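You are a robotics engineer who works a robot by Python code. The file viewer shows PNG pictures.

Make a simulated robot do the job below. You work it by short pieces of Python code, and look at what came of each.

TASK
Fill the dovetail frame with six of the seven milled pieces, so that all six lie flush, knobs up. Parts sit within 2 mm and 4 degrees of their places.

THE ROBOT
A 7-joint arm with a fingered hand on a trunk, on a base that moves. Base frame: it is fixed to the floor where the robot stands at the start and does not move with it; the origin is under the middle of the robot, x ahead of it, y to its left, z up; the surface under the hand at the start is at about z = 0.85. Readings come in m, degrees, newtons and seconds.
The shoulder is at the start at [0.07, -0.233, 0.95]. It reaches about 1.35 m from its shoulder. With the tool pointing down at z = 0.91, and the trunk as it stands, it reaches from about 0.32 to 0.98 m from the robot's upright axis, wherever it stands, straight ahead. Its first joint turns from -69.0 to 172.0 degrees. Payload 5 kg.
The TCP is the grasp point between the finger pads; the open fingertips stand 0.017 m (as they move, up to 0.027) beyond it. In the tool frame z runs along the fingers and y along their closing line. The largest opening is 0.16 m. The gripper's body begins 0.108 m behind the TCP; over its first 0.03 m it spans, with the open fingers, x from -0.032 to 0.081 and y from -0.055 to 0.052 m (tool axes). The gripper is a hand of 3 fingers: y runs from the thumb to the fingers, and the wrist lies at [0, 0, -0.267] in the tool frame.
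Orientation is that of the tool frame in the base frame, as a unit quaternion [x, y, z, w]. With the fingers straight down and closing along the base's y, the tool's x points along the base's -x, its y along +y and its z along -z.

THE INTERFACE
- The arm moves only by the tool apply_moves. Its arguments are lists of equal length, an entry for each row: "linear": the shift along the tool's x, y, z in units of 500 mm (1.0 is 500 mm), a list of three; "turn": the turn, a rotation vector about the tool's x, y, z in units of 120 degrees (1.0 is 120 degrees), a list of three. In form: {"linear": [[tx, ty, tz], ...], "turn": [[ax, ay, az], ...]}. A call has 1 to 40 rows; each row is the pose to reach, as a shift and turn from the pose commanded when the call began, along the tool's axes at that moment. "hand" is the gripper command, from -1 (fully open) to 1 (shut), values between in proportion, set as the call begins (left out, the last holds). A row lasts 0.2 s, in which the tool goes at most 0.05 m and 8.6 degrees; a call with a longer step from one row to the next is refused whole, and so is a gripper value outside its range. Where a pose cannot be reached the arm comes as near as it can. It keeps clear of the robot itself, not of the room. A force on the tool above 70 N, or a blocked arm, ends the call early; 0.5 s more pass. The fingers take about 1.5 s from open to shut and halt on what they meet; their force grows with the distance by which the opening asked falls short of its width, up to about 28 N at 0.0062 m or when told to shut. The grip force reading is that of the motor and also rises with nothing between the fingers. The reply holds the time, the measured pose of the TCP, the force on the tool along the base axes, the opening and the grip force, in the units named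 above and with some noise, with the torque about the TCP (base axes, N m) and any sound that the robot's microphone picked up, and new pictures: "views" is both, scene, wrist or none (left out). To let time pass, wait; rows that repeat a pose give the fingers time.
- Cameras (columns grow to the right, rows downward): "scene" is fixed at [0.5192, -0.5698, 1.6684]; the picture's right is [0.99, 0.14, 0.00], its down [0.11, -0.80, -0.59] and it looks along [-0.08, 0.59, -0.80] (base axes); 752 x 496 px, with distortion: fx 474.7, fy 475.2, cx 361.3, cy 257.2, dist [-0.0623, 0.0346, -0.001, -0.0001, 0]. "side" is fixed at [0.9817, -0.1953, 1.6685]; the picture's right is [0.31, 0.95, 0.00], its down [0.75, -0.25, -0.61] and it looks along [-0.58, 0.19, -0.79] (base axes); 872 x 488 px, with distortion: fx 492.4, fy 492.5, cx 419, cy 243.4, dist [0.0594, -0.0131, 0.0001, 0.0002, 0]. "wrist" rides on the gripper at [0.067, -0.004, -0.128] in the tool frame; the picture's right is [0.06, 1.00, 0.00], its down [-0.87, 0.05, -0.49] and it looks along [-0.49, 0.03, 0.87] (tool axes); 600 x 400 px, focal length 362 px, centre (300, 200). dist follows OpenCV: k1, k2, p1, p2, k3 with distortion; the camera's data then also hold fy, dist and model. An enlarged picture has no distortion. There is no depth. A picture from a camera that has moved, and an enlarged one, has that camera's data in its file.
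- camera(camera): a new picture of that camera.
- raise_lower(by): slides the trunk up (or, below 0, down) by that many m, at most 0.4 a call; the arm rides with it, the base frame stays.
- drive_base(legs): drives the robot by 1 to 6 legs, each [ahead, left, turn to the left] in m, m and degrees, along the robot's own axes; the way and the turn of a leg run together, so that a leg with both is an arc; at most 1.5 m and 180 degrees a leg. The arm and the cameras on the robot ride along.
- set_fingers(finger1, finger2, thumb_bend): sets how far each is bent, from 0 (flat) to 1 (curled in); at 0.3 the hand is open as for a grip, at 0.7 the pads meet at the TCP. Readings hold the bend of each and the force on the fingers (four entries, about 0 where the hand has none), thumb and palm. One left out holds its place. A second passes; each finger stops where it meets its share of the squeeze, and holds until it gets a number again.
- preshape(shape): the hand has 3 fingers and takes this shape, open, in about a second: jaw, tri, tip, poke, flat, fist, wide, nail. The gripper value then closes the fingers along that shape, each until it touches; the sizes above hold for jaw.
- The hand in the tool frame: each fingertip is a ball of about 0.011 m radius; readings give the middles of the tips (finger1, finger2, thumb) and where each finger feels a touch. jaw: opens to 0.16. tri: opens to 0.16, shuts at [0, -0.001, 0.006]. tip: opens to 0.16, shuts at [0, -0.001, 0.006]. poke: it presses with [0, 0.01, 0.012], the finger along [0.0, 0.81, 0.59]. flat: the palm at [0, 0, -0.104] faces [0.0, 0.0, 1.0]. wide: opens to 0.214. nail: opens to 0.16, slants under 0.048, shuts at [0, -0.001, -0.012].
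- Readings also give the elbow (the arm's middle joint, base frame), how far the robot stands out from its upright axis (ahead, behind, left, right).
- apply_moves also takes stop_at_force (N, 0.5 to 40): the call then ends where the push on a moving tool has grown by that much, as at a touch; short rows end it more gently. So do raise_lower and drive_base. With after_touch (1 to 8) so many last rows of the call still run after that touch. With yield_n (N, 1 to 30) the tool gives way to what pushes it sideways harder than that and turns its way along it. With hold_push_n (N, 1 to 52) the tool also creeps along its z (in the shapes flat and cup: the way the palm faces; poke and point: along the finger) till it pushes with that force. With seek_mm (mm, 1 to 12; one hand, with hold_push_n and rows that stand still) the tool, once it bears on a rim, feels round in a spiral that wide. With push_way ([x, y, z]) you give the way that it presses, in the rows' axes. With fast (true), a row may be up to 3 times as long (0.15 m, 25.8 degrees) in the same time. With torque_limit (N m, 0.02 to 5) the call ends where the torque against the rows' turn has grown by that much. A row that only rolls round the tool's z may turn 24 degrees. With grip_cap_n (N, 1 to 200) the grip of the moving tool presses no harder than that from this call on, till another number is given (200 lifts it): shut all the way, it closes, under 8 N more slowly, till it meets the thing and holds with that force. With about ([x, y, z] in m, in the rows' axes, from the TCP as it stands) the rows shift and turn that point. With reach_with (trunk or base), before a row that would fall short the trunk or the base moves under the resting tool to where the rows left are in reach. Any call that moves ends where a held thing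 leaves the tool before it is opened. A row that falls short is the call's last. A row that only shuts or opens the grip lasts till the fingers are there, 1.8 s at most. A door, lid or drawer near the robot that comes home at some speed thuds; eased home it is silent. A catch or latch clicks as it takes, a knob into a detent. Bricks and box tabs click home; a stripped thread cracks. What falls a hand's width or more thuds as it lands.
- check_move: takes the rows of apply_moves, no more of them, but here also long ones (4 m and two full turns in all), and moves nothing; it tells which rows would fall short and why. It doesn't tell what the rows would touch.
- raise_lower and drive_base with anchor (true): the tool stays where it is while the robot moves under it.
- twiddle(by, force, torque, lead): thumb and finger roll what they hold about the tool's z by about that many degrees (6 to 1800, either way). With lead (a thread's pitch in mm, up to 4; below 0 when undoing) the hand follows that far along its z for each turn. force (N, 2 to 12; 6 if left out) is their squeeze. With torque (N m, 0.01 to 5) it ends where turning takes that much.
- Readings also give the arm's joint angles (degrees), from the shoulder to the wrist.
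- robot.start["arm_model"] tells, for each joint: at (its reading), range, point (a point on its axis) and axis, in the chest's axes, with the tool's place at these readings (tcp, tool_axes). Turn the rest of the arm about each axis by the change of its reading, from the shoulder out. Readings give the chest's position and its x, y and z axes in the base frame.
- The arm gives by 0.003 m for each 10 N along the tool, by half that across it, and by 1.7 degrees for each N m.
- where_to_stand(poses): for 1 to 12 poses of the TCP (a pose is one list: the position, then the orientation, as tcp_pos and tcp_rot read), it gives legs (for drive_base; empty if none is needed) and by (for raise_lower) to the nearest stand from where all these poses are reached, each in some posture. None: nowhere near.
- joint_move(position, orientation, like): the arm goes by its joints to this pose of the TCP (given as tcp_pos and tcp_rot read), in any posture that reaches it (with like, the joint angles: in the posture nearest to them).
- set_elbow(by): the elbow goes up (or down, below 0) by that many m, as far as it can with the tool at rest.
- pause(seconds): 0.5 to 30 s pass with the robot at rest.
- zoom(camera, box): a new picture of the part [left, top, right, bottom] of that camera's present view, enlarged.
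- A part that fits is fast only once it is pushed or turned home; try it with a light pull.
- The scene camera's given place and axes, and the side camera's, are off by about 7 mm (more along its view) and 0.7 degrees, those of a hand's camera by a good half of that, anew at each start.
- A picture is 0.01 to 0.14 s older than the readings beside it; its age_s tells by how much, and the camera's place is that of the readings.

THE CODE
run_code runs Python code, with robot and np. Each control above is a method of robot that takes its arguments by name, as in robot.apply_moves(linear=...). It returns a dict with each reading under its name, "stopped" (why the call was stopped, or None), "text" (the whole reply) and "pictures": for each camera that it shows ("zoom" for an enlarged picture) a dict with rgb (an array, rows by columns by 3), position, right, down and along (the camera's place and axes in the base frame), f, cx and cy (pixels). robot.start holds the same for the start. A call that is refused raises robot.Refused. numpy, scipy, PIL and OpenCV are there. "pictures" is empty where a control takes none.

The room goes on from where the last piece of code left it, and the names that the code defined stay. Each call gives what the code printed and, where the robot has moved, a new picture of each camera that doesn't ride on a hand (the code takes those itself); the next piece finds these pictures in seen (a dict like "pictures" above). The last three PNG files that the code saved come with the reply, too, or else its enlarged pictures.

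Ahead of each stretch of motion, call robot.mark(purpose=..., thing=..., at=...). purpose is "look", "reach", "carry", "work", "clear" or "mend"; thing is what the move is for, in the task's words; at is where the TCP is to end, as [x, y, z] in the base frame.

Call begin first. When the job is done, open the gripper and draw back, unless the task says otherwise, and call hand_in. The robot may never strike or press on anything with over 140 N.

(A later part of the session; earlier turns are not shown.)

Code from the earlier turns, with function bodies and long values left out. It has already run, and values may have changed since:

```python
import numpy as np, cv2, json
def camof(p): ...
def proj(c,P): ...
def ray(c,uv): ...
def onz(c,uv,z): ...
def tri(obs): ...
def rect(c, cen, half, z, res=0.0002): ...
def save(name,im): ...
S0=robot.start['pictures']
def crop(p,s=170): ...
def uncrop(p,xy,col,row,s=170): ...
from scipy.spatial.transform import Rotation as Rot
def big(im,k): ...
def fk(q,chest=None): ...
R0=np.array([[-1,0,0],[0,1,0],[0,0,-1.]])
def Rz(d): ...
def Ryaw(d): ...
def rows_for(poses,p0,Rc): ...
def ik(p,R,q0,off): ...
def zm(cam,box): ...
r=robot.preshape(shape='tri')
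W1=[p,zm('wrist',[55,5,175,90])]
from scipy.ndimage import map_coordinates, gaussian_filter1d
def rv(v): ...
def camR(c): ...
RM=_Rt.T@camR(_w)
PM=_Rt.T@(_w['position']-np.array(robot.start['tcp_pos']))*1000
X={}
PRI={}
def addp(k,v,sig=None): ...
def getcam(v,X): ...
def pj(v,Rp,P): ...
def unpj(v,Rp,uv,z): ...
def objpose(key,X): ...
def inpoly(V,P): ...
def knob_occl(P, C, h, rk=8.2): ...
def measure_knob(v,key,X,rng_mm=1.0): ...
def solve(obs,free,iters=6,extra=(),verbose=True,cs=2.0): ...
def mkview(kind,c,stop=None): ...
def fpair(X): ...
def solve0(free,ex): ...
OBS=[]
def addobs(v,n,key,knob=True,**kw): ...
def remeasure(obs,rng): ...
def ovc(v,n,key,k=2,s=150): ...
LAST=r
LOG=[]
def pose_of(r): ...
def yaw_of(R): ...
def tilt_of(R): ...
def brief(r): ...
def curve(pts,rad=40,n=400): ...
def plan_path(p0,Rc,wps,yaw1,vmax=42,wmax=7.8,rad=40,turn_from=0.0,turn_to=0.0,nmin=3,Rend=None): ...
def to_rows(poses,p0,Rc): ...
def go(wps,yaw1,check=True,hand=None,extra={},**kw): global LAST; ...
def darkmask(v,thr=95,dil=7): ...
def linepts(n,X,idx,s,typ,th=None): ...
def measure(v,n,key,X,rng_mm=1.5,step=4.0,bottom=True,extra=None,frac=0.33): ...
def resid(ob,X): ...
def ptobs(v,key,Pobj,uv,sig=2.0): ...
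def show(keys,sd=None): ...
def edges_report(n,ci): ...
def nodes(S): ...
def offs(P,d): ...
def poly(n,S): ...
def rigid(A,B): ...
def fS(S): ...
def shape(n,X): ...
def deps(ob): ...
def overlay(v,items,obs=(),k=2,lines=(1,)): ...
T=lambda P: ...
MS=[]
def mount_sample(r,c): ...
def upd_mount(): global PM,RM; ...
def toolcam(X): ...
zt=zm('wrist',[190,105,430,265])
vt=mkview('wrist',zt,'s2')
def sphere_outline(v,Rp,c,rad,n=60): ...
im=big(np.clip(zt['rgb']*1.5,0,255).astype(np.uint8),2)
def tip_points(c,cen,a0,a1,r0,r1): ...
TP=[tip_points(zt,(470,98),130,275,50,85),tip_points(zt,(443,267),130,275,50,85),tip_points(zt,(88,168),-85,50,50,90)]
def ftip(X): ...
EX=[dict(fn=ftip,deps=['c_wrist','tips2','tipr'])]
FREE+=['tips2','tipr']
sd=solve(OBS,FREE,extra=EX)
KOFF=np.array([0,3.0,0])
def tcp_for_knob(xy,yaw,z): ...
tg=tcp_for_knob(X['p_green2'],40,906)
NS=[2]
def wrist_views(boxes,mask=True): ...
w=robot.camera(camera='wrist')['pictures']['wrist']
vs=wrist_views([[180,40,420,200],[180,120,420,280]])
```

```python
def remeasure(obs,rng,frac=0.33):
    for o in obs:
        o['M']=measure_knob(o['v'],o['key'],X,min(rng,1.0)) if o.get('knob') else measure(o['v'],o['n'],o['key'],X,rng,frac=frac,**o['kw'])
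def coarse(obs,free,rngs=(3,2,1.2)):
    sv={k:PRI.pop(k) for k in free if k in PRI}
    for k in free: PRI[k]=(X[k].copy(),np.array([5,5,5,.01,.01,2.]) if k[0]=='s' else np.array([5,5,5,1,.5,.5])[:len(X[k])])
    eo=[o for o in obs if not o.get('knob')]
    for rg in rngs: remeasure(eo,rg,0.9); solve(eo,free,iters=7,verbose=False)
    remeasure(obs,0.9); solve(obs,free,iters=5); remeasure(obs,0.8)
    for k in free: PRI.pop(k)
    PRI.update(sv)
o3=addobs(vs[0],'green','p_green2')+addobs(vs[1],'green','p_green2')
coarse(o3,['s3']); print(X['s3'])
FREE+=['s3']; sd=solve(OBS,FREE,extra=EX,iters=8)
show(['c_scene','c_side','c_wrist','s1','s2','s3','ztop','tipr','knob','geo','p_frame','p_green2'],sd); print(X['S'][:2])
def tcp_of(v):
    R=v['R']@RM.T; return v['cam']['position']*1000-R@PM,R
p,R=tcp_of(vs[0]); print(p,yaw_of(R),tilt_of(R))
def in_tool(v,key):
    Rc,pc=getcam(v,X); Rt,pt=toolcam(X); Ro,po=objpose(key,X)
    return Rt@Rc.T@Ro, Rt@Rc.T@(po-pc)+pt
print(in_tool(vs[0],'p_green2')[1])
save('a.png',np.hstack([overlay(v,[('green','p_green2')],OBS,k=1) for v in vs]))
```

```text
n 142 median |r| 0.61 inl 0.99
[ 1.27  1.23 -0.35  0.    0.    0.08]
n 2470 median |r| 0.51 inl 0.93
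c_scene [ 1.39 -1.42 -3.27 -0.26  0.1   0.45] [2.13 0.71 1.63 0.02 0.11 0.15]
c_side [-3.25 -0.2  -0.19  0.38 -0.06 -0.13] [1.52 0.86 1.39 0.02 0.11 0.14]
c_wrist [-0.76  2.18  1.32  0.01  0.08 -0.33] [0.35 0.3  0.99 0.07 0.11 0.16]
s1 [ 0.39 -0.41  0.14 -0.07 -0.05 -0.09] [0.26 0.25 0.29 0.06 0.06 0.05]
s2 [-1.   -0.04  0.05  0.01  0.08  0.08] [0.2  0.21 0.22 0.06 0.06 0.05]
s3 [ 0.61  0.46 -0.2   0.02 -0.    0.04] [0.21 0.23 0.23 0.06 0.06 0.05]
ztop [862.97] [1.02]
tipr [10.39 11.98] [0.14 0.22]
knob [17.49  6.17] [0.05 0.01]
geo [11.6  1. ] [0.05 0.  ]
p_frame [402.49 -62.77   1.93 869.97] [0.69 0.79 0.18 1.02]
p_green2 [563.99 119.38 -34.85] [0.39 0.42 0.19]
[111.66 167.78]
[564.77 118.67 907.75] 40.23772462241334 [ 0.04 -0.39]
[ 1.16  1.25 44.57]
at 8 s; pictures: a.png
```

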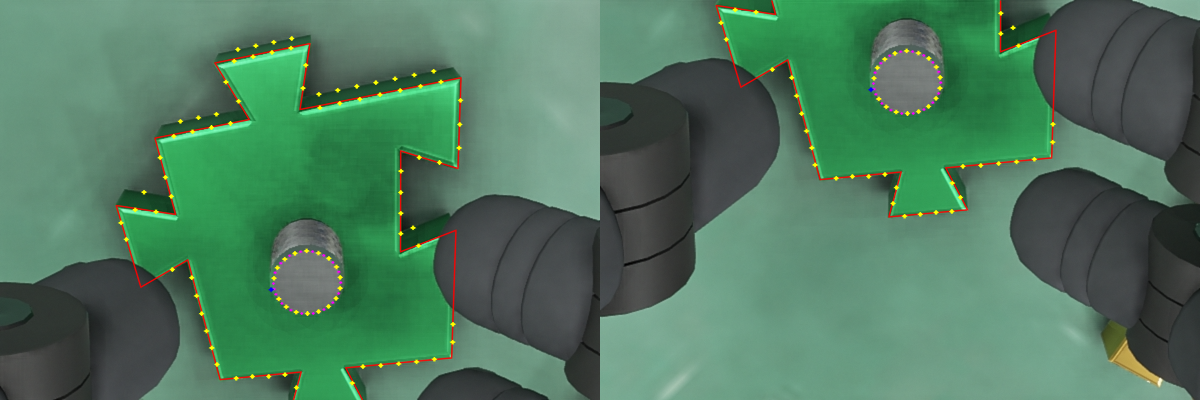

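```python
for s_ in ('s1','s2','s3'): PRI[s_]=(np.zeros(6),np.array([.6,.6,.6,.12,.12,.12]))
def mkview(kind,c,stop=None):
    if stop and stop not in X: addp(stop,np.zeros(6),[.6,.6,.6,.12,.12,.12])
    return dict(kind=kind,cam=c,R=camR(c),img=c['rgb'].astype(np.float32),stop=stop)
sd=solve(OBS,FREE,extra=EX,iters=5)
show(['c_wrist','s1','s2','s3','ztop','p_frame','p_green2'],sd); print(X['S'][:2])
Rin,pin=in_tool(vs[0],'p_green2'); print(pin,Rot.from_matrix(Rin@R0).as_rotvec(degrees=True),Rin[:,2])
def relmove(dp,dr,n=None,hand=None,fr=None,**extra):
    # dp mm, dr degrees, tool axes
    global LAST
    dp=np.array(dp,float); dr=np.array(dr,float)
    if fr is None:
        n=n or max(2,int(np.ceil(np.linalg.norm(dp)/12))+1); t=(np.arange(n)+1)/n; fr=np.sin(t*np.pi/2)*0.5+0.5*t*t*(3-2*t)
    a=dict(linear=[(dp*f/500).tolist() for f in fr],turn=[(dr*f/120).tolist() for f in fr],**extra)
    if hand is not None: a['hand']=hand
    LAST=robot.apply_moves(**a); LOG.append(LAST); brief(LAST); return LAST
def level_turn(Rin):
    up=Rin[:,2]; z=np.array([0,0,1.]); return np.degrees(np.cross(z,-up))
dr=level_turn(Rin); dp=pin-rv(dr)@np.array([0,3.0,19.0]); print(dp,dr)
relmove(dp,dr,hand=0.66,stop_at_force=4)
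zs=zm('scene',[422-62,227-50,422+63,227+32]); zw=zm('wrist',[180,90,420,250])
save('a.png',np.hstack([zs['rgb'][:400,76:676],zw['rgb']]))
```

```text
n 2470 median |r| 0.50 inl 0.94
c_wrist [-0.76  2.29  0.47  0.06  0.06 -0.21] [0.41 0.33 1.09 0.09 0.13 0.18]
s1 [ 0.65 -0.73  0.15 -0.07 -0.01 -0.09] [0.44 0.42 0.53 0.08 0.09 0.07]
s2 [-1.13  0.06  0.01  0.01  0.05  0.08] [0.37 0.37 0.4  0.08 0.08 0.07]
s3 [ 0.5   0.72 -0.2   0.03 -0.    0.05] [0.39 0.4  0.42 0.08 0.09 0.08]
ztop [863.82] [1.28]
p_frame [401.75 -62.44   1.82 870.88] [0.88 0.97 0.21 1.27]
p_green2 [563.54 119.3  -34.96] [0.54 0.55 0.21]
[111.6  167.69]
[ 1.65  1.19 43.71] [ 0.06  0.42 75.25] [-0.01 -0.   -1.  ]
[ 1.54 -1.87 24.72] [-0.2   0.35  0.  ]
t 8.9 p [564.6 115.7 885.1] yaw 40.35 tilt [0.14 0.29] F [0.3, -0.3, 0.2] T [-0.02, 0.02, 0.0] w 0.0264 gf 0.1 stopped None
   tips [[14.5, 23.6, 5.6], [-15.3, 23.7, 5.9], [0.3, -25.6, 5.2]] ff [0.0, 0.0, 0.1, 0.0, 0.1, 0.0] q [139.8, 2.6, -125.3, 95.2, -53.0, 46.9, 51.7]
    {"joints allow a turn about the tool's z of": [130.0, -240.0]}
at 9 s; pictures: scene, side, a.png
```

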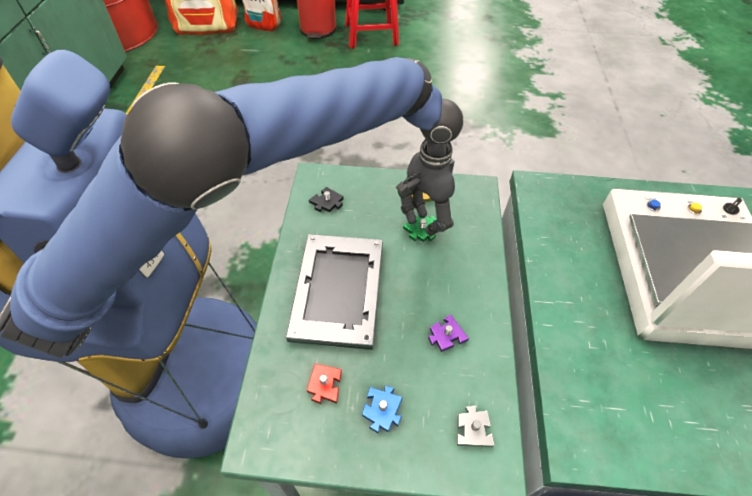

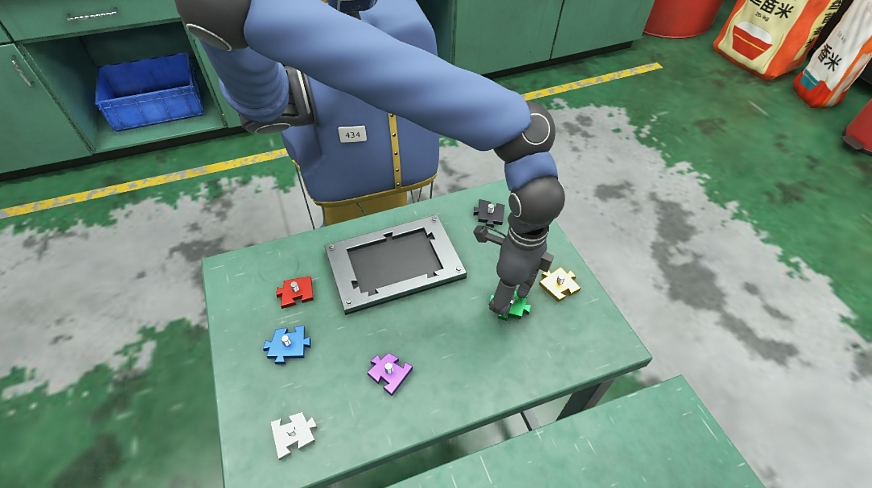

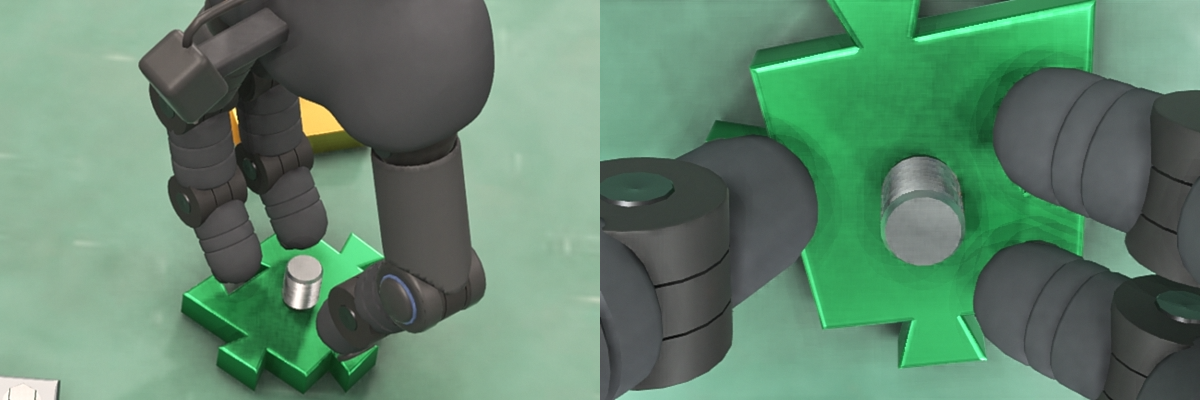

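```python
vs=wrist_views([[180,50,420,210],[180,110,420,270]])
o4=addobs(vs[0],'green','p_green2')+addobs(vs[1],'green','p_green2')
coarse(o4,['s4']); FREE+=['s4']; sd=solve(OBS,FREE,extra=EX,iters=5)
show(['c_wrist','s1','s2','s3','s4','ztop','p_frame','p_green2'],sd); print(X['S'][:2])
Rin,pin=in_tool(vs[0],'p_green2'); print(pin,Rin[:,2]*57.3)
p,R=tcp_of(vs[0]); print(p,yaw_of(R),tilt_of(R)); print(LAST['text'])
save('a.png',np.hstack([overlay(v,[('green','p_green2')],OBS,k=1) for v in vs]))
```

```text
n 92 median |r| 0.47 inl 0.95
n 2562 median |r| 0.49 inl 0.94
c_wrist [-0.8   2.19  0.48  0.02  0.07 -0.22] [0.4  0.31 1.08 0.08 0.12 0.18]
s1 [ 0.61 -0.75  0.15 -0.08  0.01 -0.09] [0.43 0.41 0.53 0.08 0.08 0.06]
s2 [-1.09  0.01  0.21 -0.    0.07  0.08] [0.32 0.33 0.34 0.08 0.08 0.06]
s3 [0.58 0.67 0.   0.01 0.   0.05] [0.33 0.33 0.34 0.08 0.08 0.07]
s4 [-0.09  0.11 -0.4   0.05 -0.03  0.01] [0.33 0.33 0.37 0.08 0.08 0.07]
ztop [864.17] [1.2]
p_frame [402.01 -62.4    1.83 871.23] [0.82 0.9  0.2  1.19]
p_green2 [563.6  119.21 -34.94] [0.49 0.51 0.21]
[111.52 167.53]
[-1.37  3.67 19.58] [  0.19   0.34 -57.3 ]
[565.14 115.36 884.13] 40.212923274969846 [0.09 0.39]
clock: 8.9
tcp_pos: [0.5646, 0.1157, 0.8851]
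tcp_rot: [-0.345, 0.939, 0.002, -0.002]
wrist_force: [0.3, -0.3, 0.2]
ft_torque: [-0.02, 0.02, 0.0]
gripper_width: 0.0264
gripper_force: 0.1
shape: tri
bend: [0.63, 0.63, 0.63]
finger forces: [0.0, 0.0, 0.1, 0.0, 0.1, 0.0]
fingertips: [[0.0145, 0.0236, 0.0056], [-0.0153, 0.0237, 0.0059], [0.0003, -0.0256, 0.0052]]
joint angles: [139.8, 2.6, -125.3, 95.2, -53.0, 46.9, 51.7]
elbow: [0.2922, -0.2326, 1.3678]
joints allow a turn about the tool's z of: [130.0, -240.0]
trunk travel left (down, up): [-0.34, 0.6]
robot x, y, heading: [-0.1566, 0.002, -0.8]
stands out: [0.781, 0.28, 0.28, 0.323]
chest position: [-0.1514, -0.0009, 0.9489]
chest axes: [[1.0, -0.0089, -0.0042], [0.0089, 1.0, 0.0015], [0.0042, -0.0015, 1.0]]
at 9 s; pictures: a.png
```

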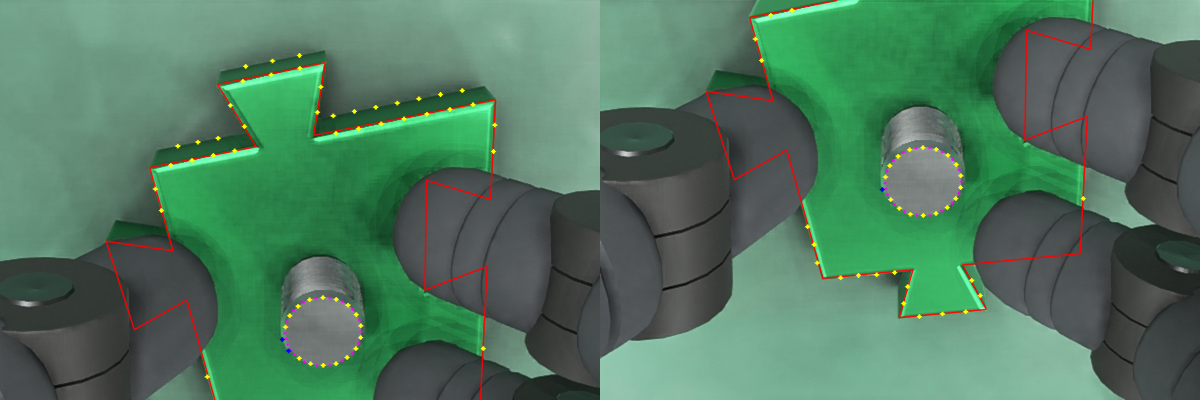

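```python
relmove((-0.6,0.3,0.9),(0,0,0),fr=[1,1,1,1],hand=1,grip_cap_n=20)
print(LAST['text'])
vs=wrist_views([[180,50,420,210],[180,110,420,270]])
zs=zm('scene',[422-62,227-50,422+63,227+32])
save('a.png',np.hstack([zs['rgb'][:400,76:676],overlay(vs[1],[('green','p_green2')],k=1)]))
```

```text
t 10.1 p [565.7 117.3 881.8] yaw 40.35 tilt [0.14 0.29] F [0.5, 0.6, -0.8] T [0.01, -0.01, -0.02] w 0.0012 gf 6.9 stopped None
   tips [[14.7, 9.7, 7.1], [-15.1, 11.2, 7.3], [0.5, -13.8, 4.8]] ff [0.5, 1.0, 0.0, 0.0, 0.6, 0.0] q [139.7, 2.5, -125.3, 95.1, -52.9, 46.8, 51.8]
    {'mean force': [-0.08, -0.01, -0.24], 'touch': [[0.0058, 0.0067, 0.0061], [-0.0071, 0.0072, 0.0069], [0.0007, -0.0036, 0.0049]], "joints allow a turn about the tool's z of": [130.0, -240.0]}
clock: 10.1
tcp_pos: [0.5657, 0.1173, 0.8818]
tcp_rot: [-0.345, 0.939, 0.002, -0.002]
wrist_force: [0.5, 0.6, -0.8]
mean force: [-0.08, -0.01, -0.24]
ft_torque: [0.01, -0.01, -0.02]
gripper_width: 0.0012
gripper_force: 6.9
shape: tri
bend: [0.7, 0.7, 0.69]
finger forces: [0.5, 1.0, 0.0, 0.0, 0.6, 0.0]
fingertips: [[0.0147, 0.0097, 0.0071], [-0.0151, 0.0112, 0.0073], [0.0005, -0.0138, 0.0048]]
touch: [[0.0058, 0.0067, 0.0061], [-0.0071, 0.0072, 0.0069], [0.0007, -0.0036, 0.0049]]
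joint angles: [139.7, 2.5, -125.3, 95.1, -52.9, 46.8, 51.8]
elbow: [0.2941, -0.231, 1.3654]
joints allow a turn about the tool's z of: [130.0, -240.0]
trunk travel left (down, up): [-0.34, 0.6]
robot x, y, heading: [-0.1566, 0.002, -0.8]
stands out: [0.776, 0.28, 0.28, 0.323]
chest position: [-0.1514, -0.0008, 0.9489]
chest axes: [[1.0, -0.0089, -0.0042], [0.0089, 1.0, 0.0014], [0.0042, -0.0014, 1.0]]
at 10 s; pictures: scene, side, a.png
```

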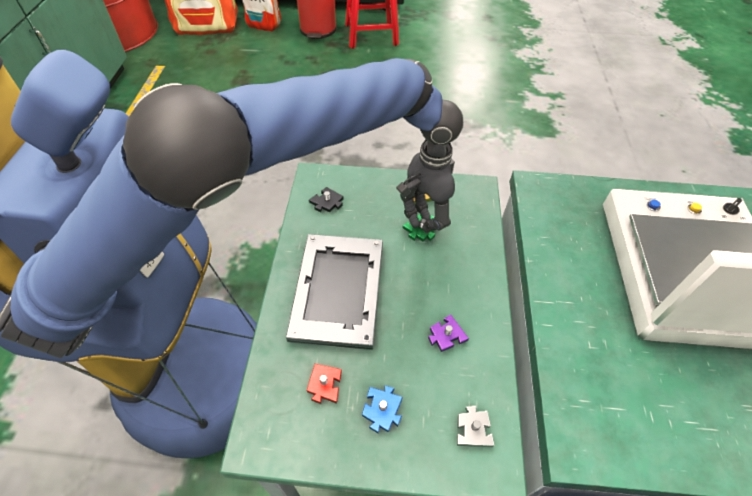

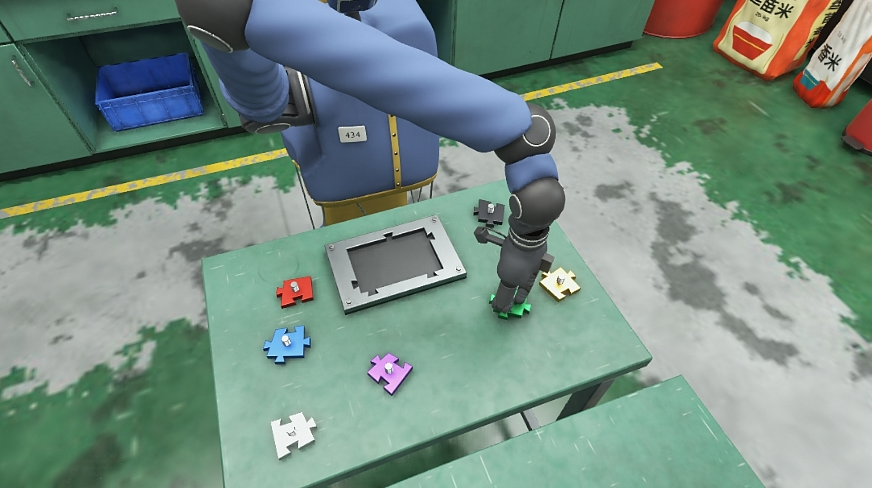

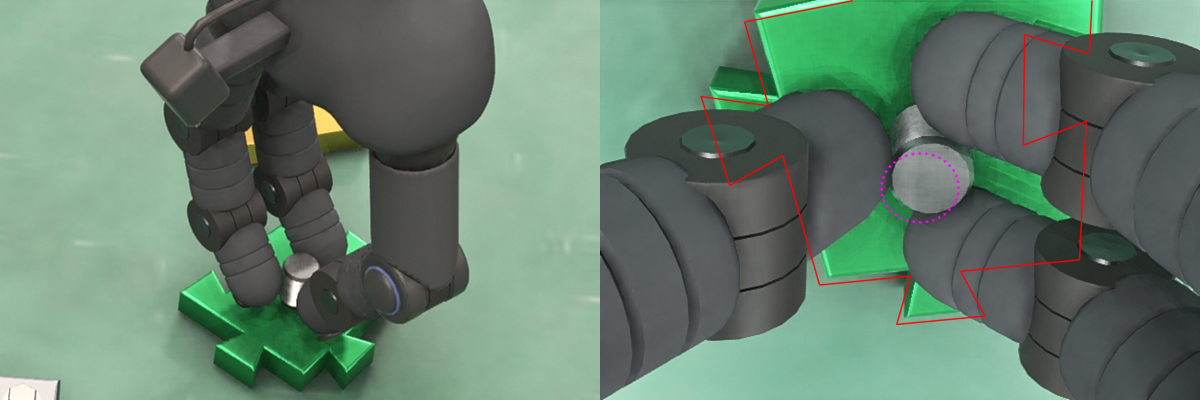

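```python
rr=robot.pause(seconds=0.5); brief(rr); print(rr['bend'])
zw=zm('wrist',[240,120,390,220]); save('a.png',zw['rgb'])
```

```text
t 10.6 p [566.1 116.5 880. ] yaw 40.35 tilt [0.14 0.29] F [-0.3, 0.6, -0.7] T [-0.02, -0.01, -0.01] w 0.0003 gf 14.1 stopped None
   tips [[16.0, 5.9, 4.4], [-14.7, 7.0, 3.7], [0.8, -5.7, 2.3]] ff [5.9, 6.5, 0.1, 0.1, 5.9, 0.1] q [139.6, 2.5, -125.3, 95.1, -52.9, 46.7, 51.8]
    {'mean force': [0.05, 0.4, 0.02], 'touch': [[0.0073, 0.0088, 0.001], [-0.0075, 0.009, 0.0021], [-0.0003, 0.0029, 0.0022]]}
[0.72, 0.72, 0.73]
at 11 s; pictures: scene, side, a.png
```

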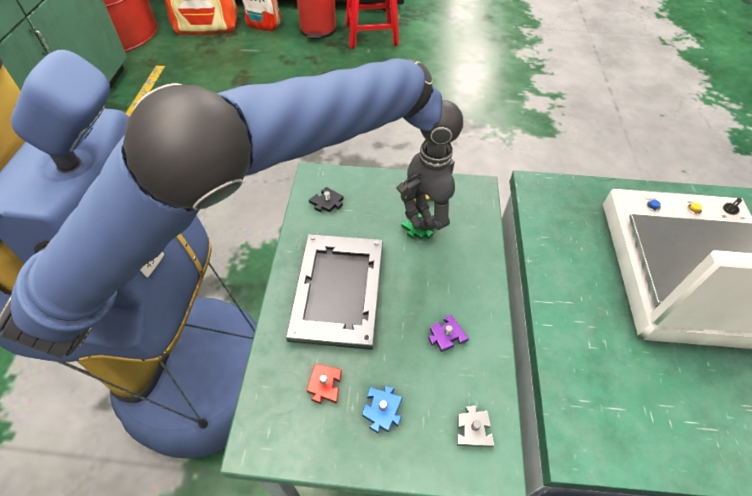

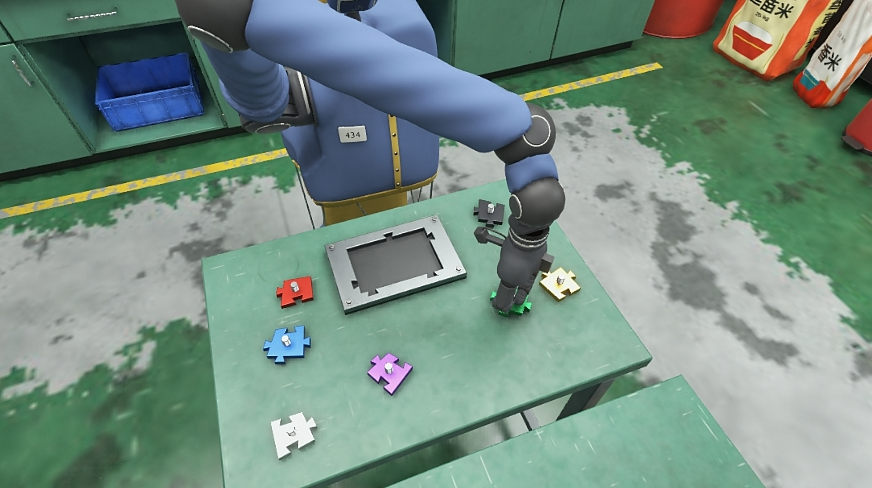

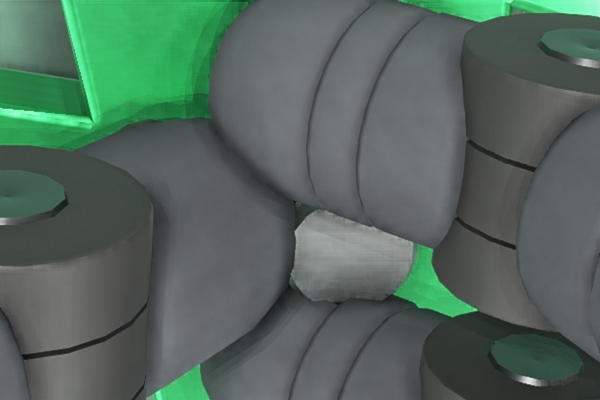

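```python
LAST=rr
w=robot.camera(camera='wrist')['pictures']['wrist']
zs=zm('scene',[422-62,227-50,422+63,227+32]); zd=zm('side',[505-72,300-40,505+73,300+41])
vs=wrist_views([[180,40,450,220],[180,110,450,290]])
save('a.png',np.vstack([np.hstack([zs['rgb'][:400,76:676],zd['rgb'][:400,136:736]]),np.hstack([v['cam']['rgb'] for v in vs])]))
save('w.png',big(w['rgb'],2))
```

```text
at 11 s; pictures: a.png, w.png
```

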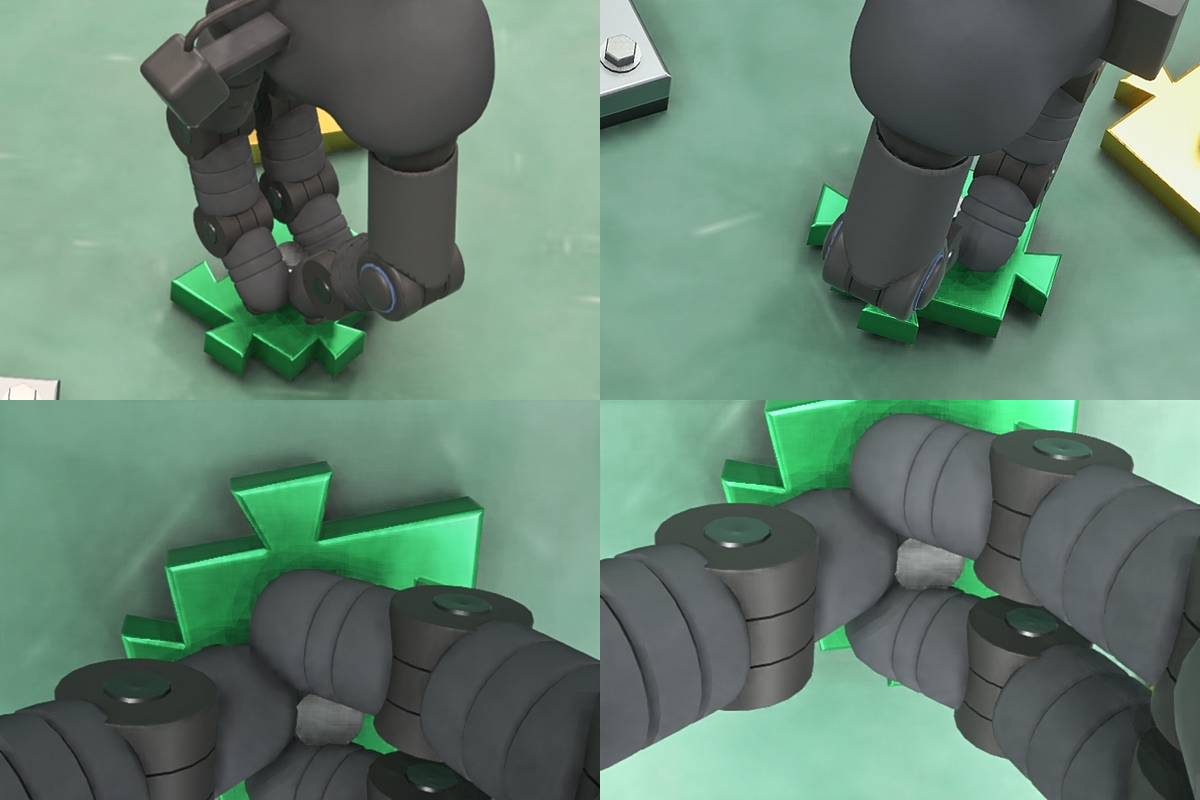

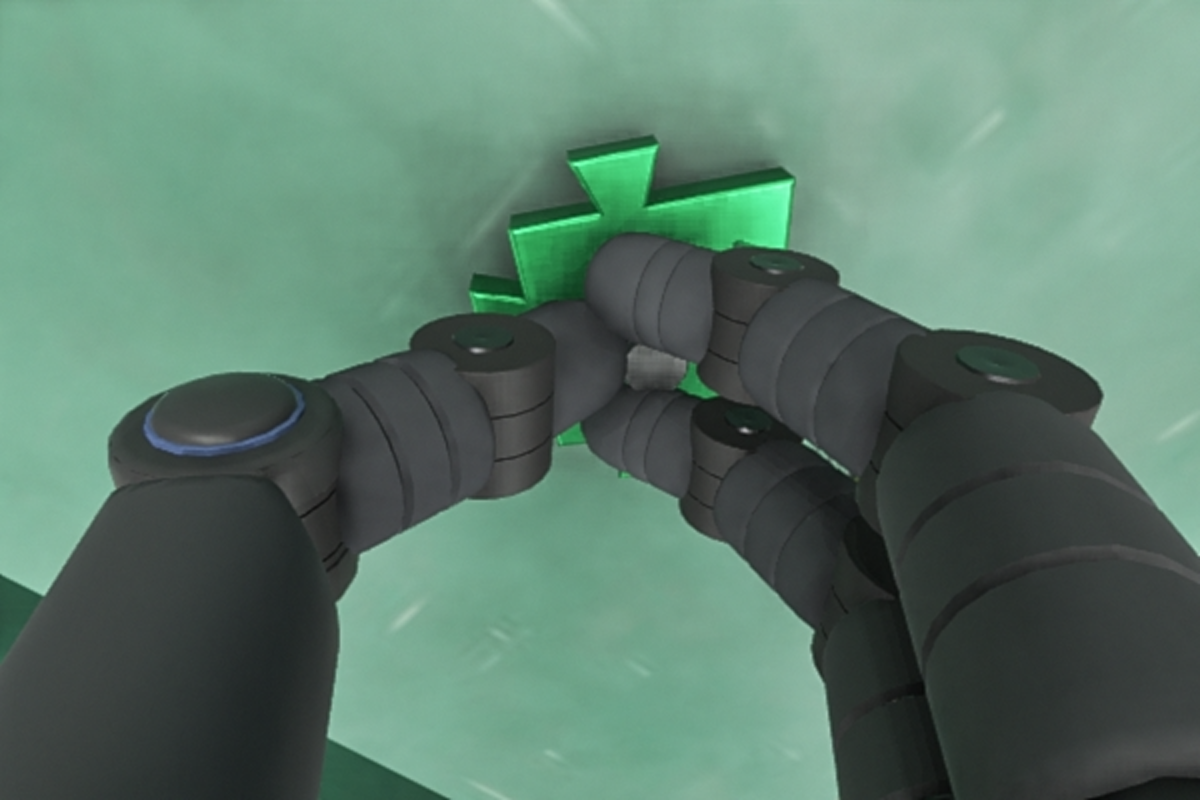

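```python
v1=mkview('scene',zs); v2=mkview('side',zd)
for v in (v1,v2): v['mask']=darkmask(v,thr=110,dil=5)
for v in vs: v['mask']=darkmask(v,thr=125,dil=7)
Vg=shape('green',X)[0]
def fit_pts(key,items,free=None):
    ex=[ptobs(v,key,P,uv,1.0) for v,P,uv in items]
    solve0(free or [key],lambda X:np.concatenate([e['fn'](X) for e in ex]))
    print([e['fn'](X).round(1) for e in ex])
g=X['p_green2']; addp('h1',[g[0]-4,g[1]+5,g[2],X['ztop'][0],0,0],[10,10,10,5,5,5])
im=np.hstack([overlay(v,[('green','h1')],k=1)[:400,:752] for v in (vs[0],v1)])
for i,u in enumerate(pj(vs[0],getcam(vs[0],X),np.c_[Vg,0*Vg[:,0]]@objpose('h1',X)[0].T+objpose('h1',X)[1])): print(i,u)
st=vs[0]['stop']
o5=[]
for v in (v1,v2,vs[0],vs[1]): o5+= [dict(v=v,n='green',key='h1',M=np.zeros((0,8)),kw={})]
def coarse(obs,free,rngs=(3,2,1.2)):
    sv={k:PRI.pop(k) for k in free if k in PRI}
    for k in free: PRI[k]=(X[k].copy(),np.array([5,5,5,.01,.01,2.]) if k[0]=='s' else np.array([5,5,5,2,2,2])[:len(X[k])])
    eo=[o for o in obs if not o.get('knob')]
    for rg in rngs: remeasure(eo,rg,0.9); solve(eo,free,iters=7,verbose=False)
    remeasure(obs,0.9); sd=solve(obs,free,iters=5); remeasure(obs,0.8)
    for k in free: PRI.pop(k)
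    PRI.update(sv); return sd
coarse(o5,['h1'],(4,3,2,1.2))
for rg in (1.0,0.8): remeasure(o5,rg); sd=solve(o5,['h1',st])
show(['h1',st],sd); Rin,pin=in_tool(vs[0],'h1'); print(pin,Rin[:,2]*57.3)
save('a.png',np.vstack([np.hstack([overlay(v1,[('green','h1')],o5,k=1)[:400,76:676],overlay(v2,[('green','h1')],o5,k=1)[:400,136:736]]),np.hstack([overlay(v,[('green','h1')],o5,k=1) for v in vs])]))
```

```text
0 [475.9  119.03]
1 [469.6  208.68]
2 [412.02 191.67]
3 [408.71 290.29]
4 [465.36 269.07]
5 [456.71 392.26]
6 [350.25 402.48]
7 [371.   442.34]
8 [292.08 449.71]
9 [305.42 406.78]
10 [223.86 414.61]
11 [193.38 299.46]
12 [145.47 326.15]
13 [121.47 246.75]
14 [181.65 255.15]
15 [161.84 180.35]
16 [258.51 161.47]
17 [224.51 105.51]
18 [322.42  85.69]
19 [310.61 151.3 ]
n 157 median |r| 1.18 inl 0.70
n 158 median |r| 0.66 inl 0.87
n 159 median |r| 0.49 inl 0.97
h1 [559.01 123.4  -36.52 865.76  -2.36  -1.19] [0.05 0.06 0.07 0.1  0.13 0.12]
s6 [ 1.45  0.64  0.11 -0.    0.01 -0.08] [0.06 0.08 0.14 0.11 0.11 0.08]
[ 0.77  9.81 15.6 ] [ -0.25   2.85 -57.23]
at 11 s; pictures: a.png
```

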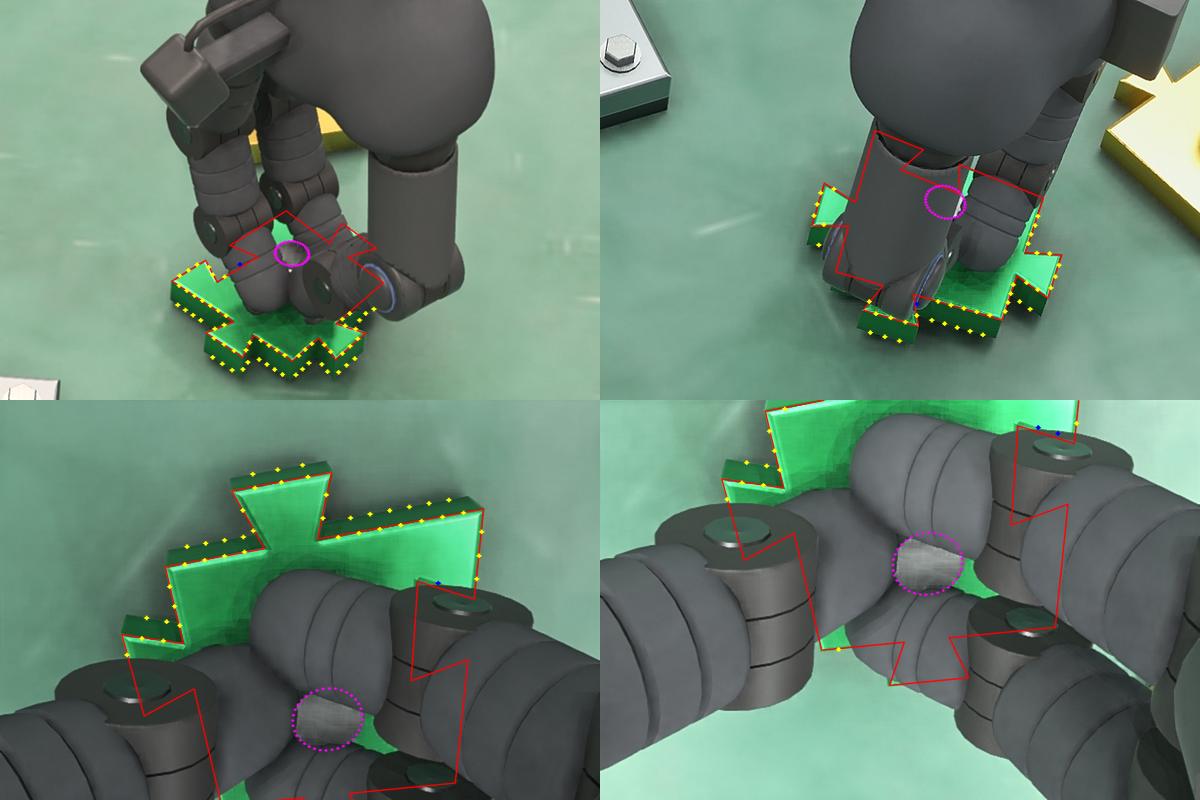

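```python
def target_pose(n,dz,X=X):
    Rf,pf=objpose('p_frame',X); return Rf, pf+Rf@np.r_[X['k_'+n],dz]
def tool_for(n,Rin,pin,dz):
    Rp_,pp=target_pose(n,dz); Rt=Rp_@Rin.T; return Rt,pp-Rt@pin
Rt,pt=tool_for('green',Rin,pin,19); print(pt,yaw_of(Rt),tilt_of(Rt))
p0,_=pose_of(LAST)
robot.mark(purpose='carry',thing='green piece',at=(tool_for('green',Rin,pin,0)[1]/1000).tolist())
go([np.r_[p0[:2],930],np.r_[pt[:2],930],pt],yaw_of(Rt),Rend=Rt,rad=35,vmax=34,turn_from=15,turn_to=15)
w=robot.camera(camera='wrist')['pictures']['wrist']
save('w.png',big(w['rgb'],2))
```

```text
[ 445.43 -119.37  905.32] 78.43029655613277 [0.81 2.74]
rows 12
t 13.4 p [ 444.3 -120.4  911.5] yaw 78.14 tilt [0.68 2.62] F [-0.1, 0.4, -1.7] T [0.04, -0.04, -0.02] w 0.0001 gf 19.8 stopped None
   tips [[15.8, 4.7, 3.6], [-15.2, 5.0, 4.1], [-0.5, -4.0, 1.9]] ff [0.0, 0.0, 0.0, 0.0, 0.1, 0.0] q [146.9, 29.0, -123.2, 119.2, -64.3, 43.6, 6.5]
    {"joints allow a turn about the tool's z of": [160.0, -180.0]}
at 13 s; pictures: scene, side, w.png
```

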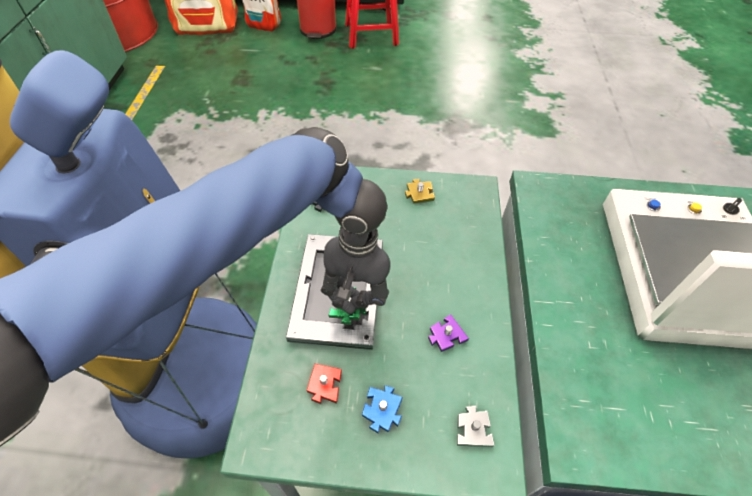

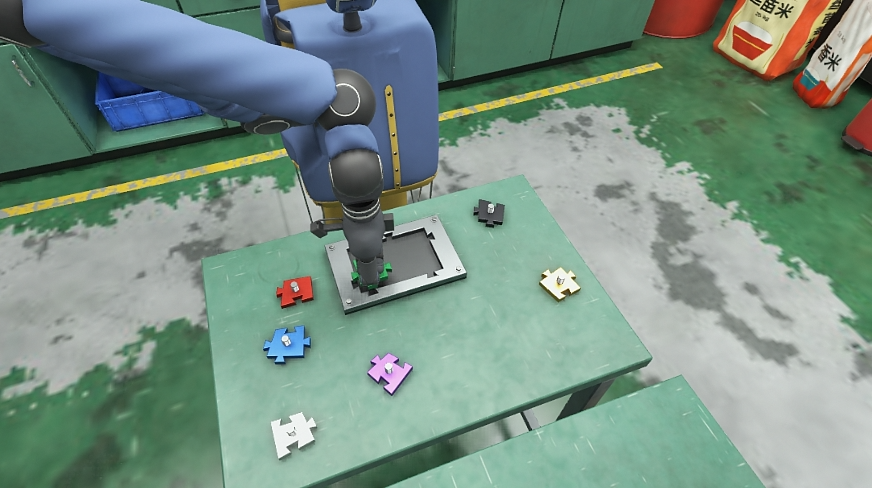

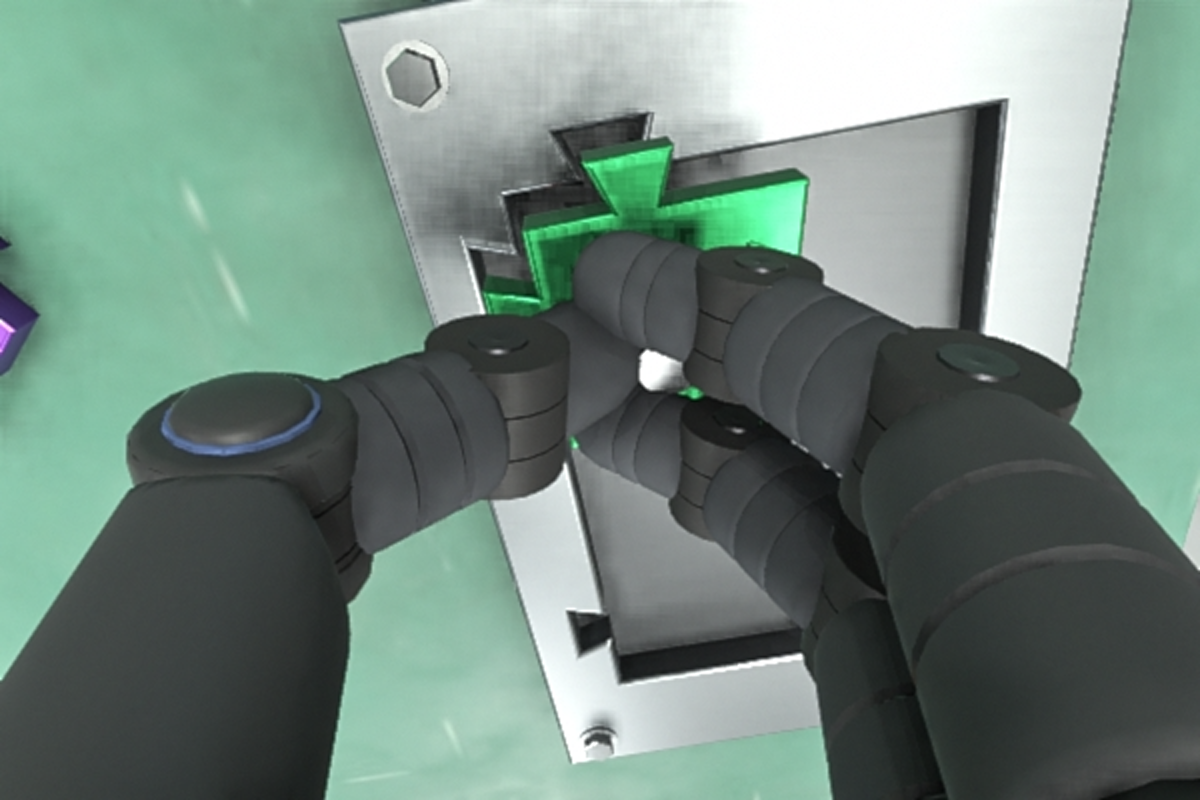

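```python
rr=robot.pause(seconds=0.5); brief(rr); print(rr['text']); LAST=rr
vs=wrist_views([[160,0,400,160],[320,0,560,160],[200,130,440,290],[220,250,445,400]])
zs=zm('scene',[285,275,410,357]); zd=zm('side',[305,232,450,313])
save('a.png',np.vstack([np.hstack([v['cam']['rgb'] for v in vs[:2]]),np.hstack([v['cam']['rgb'] for v in vs[2:]])]))
save('b.png',np.hstack([zs['rgb'][:480],zd['rgb'][:480]]))
```

```text
t 13.9 p [ 444.2 -120.3  911.8] yaw 78.07 tilt [0.66 2.46] F [1.0, -0.3, -1.2] T [0.03, -0.03, -0.01] w 0.0001 gf 19.5 stopped None
   tips [[15.8, 4.7, 3.6], [-15.2, 5.0, 4.1], [-0.5, -4.0, 1.9]] ff [0.0, 0.1, 0.1, 0.1, 0.0, 0.0] q [146.9, 28.9, -123.2, 119.1, -64.3, 43.7, 6.5]
    {'mean force': [-0.11, 0.05, -0.82]}
clock: 13.9
tcp_pos: [0.4442, -0.1203, 0.9118]
tcp_rot: [-0.63, 0.777, 0.018, -0.013]
wrist_force: [1.0, -0.3, -1.2]
mean force: [-0.11, 0.05, -0.82]
ft_torque: [0.03, -0.03, -0.01]
gripper_width: 0.0001
gripper_force: 19.5
shape: tri
bend: [0.73, 0.72, 0.71]
finger forces: [0.0, 0.1, 0.1, 0.1, 0.0, 0.0]
fingertips: [[0.0158, 0.0047, 0.0036], [-0.0152, 0.005, 0.0041], [-0.0005, -0.004, 0.0019]]
joint angles: [146.9, 28.9, -123.2, 119.1, -64.3, 43.7, 6.5]
elbow: [0.2045, -0.4802, 1.3646]
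trunk travel left (down, up): [-0.34, 0.6]
robot x, y, heading: [-0.1566, 0.0019, -0.8]
stands out: [0.669, 0.28, 0.28, 0.576]
chest position: [-0.1521, -0.0024, 0.9502]
chest axes: [[1.0, -0.009, -0.0036], [0.009, 1.0, 0.0032], [0.0036, -0.0033, 1.0]]
at 14 s; pictures: scene, side, a.png, b.png
```

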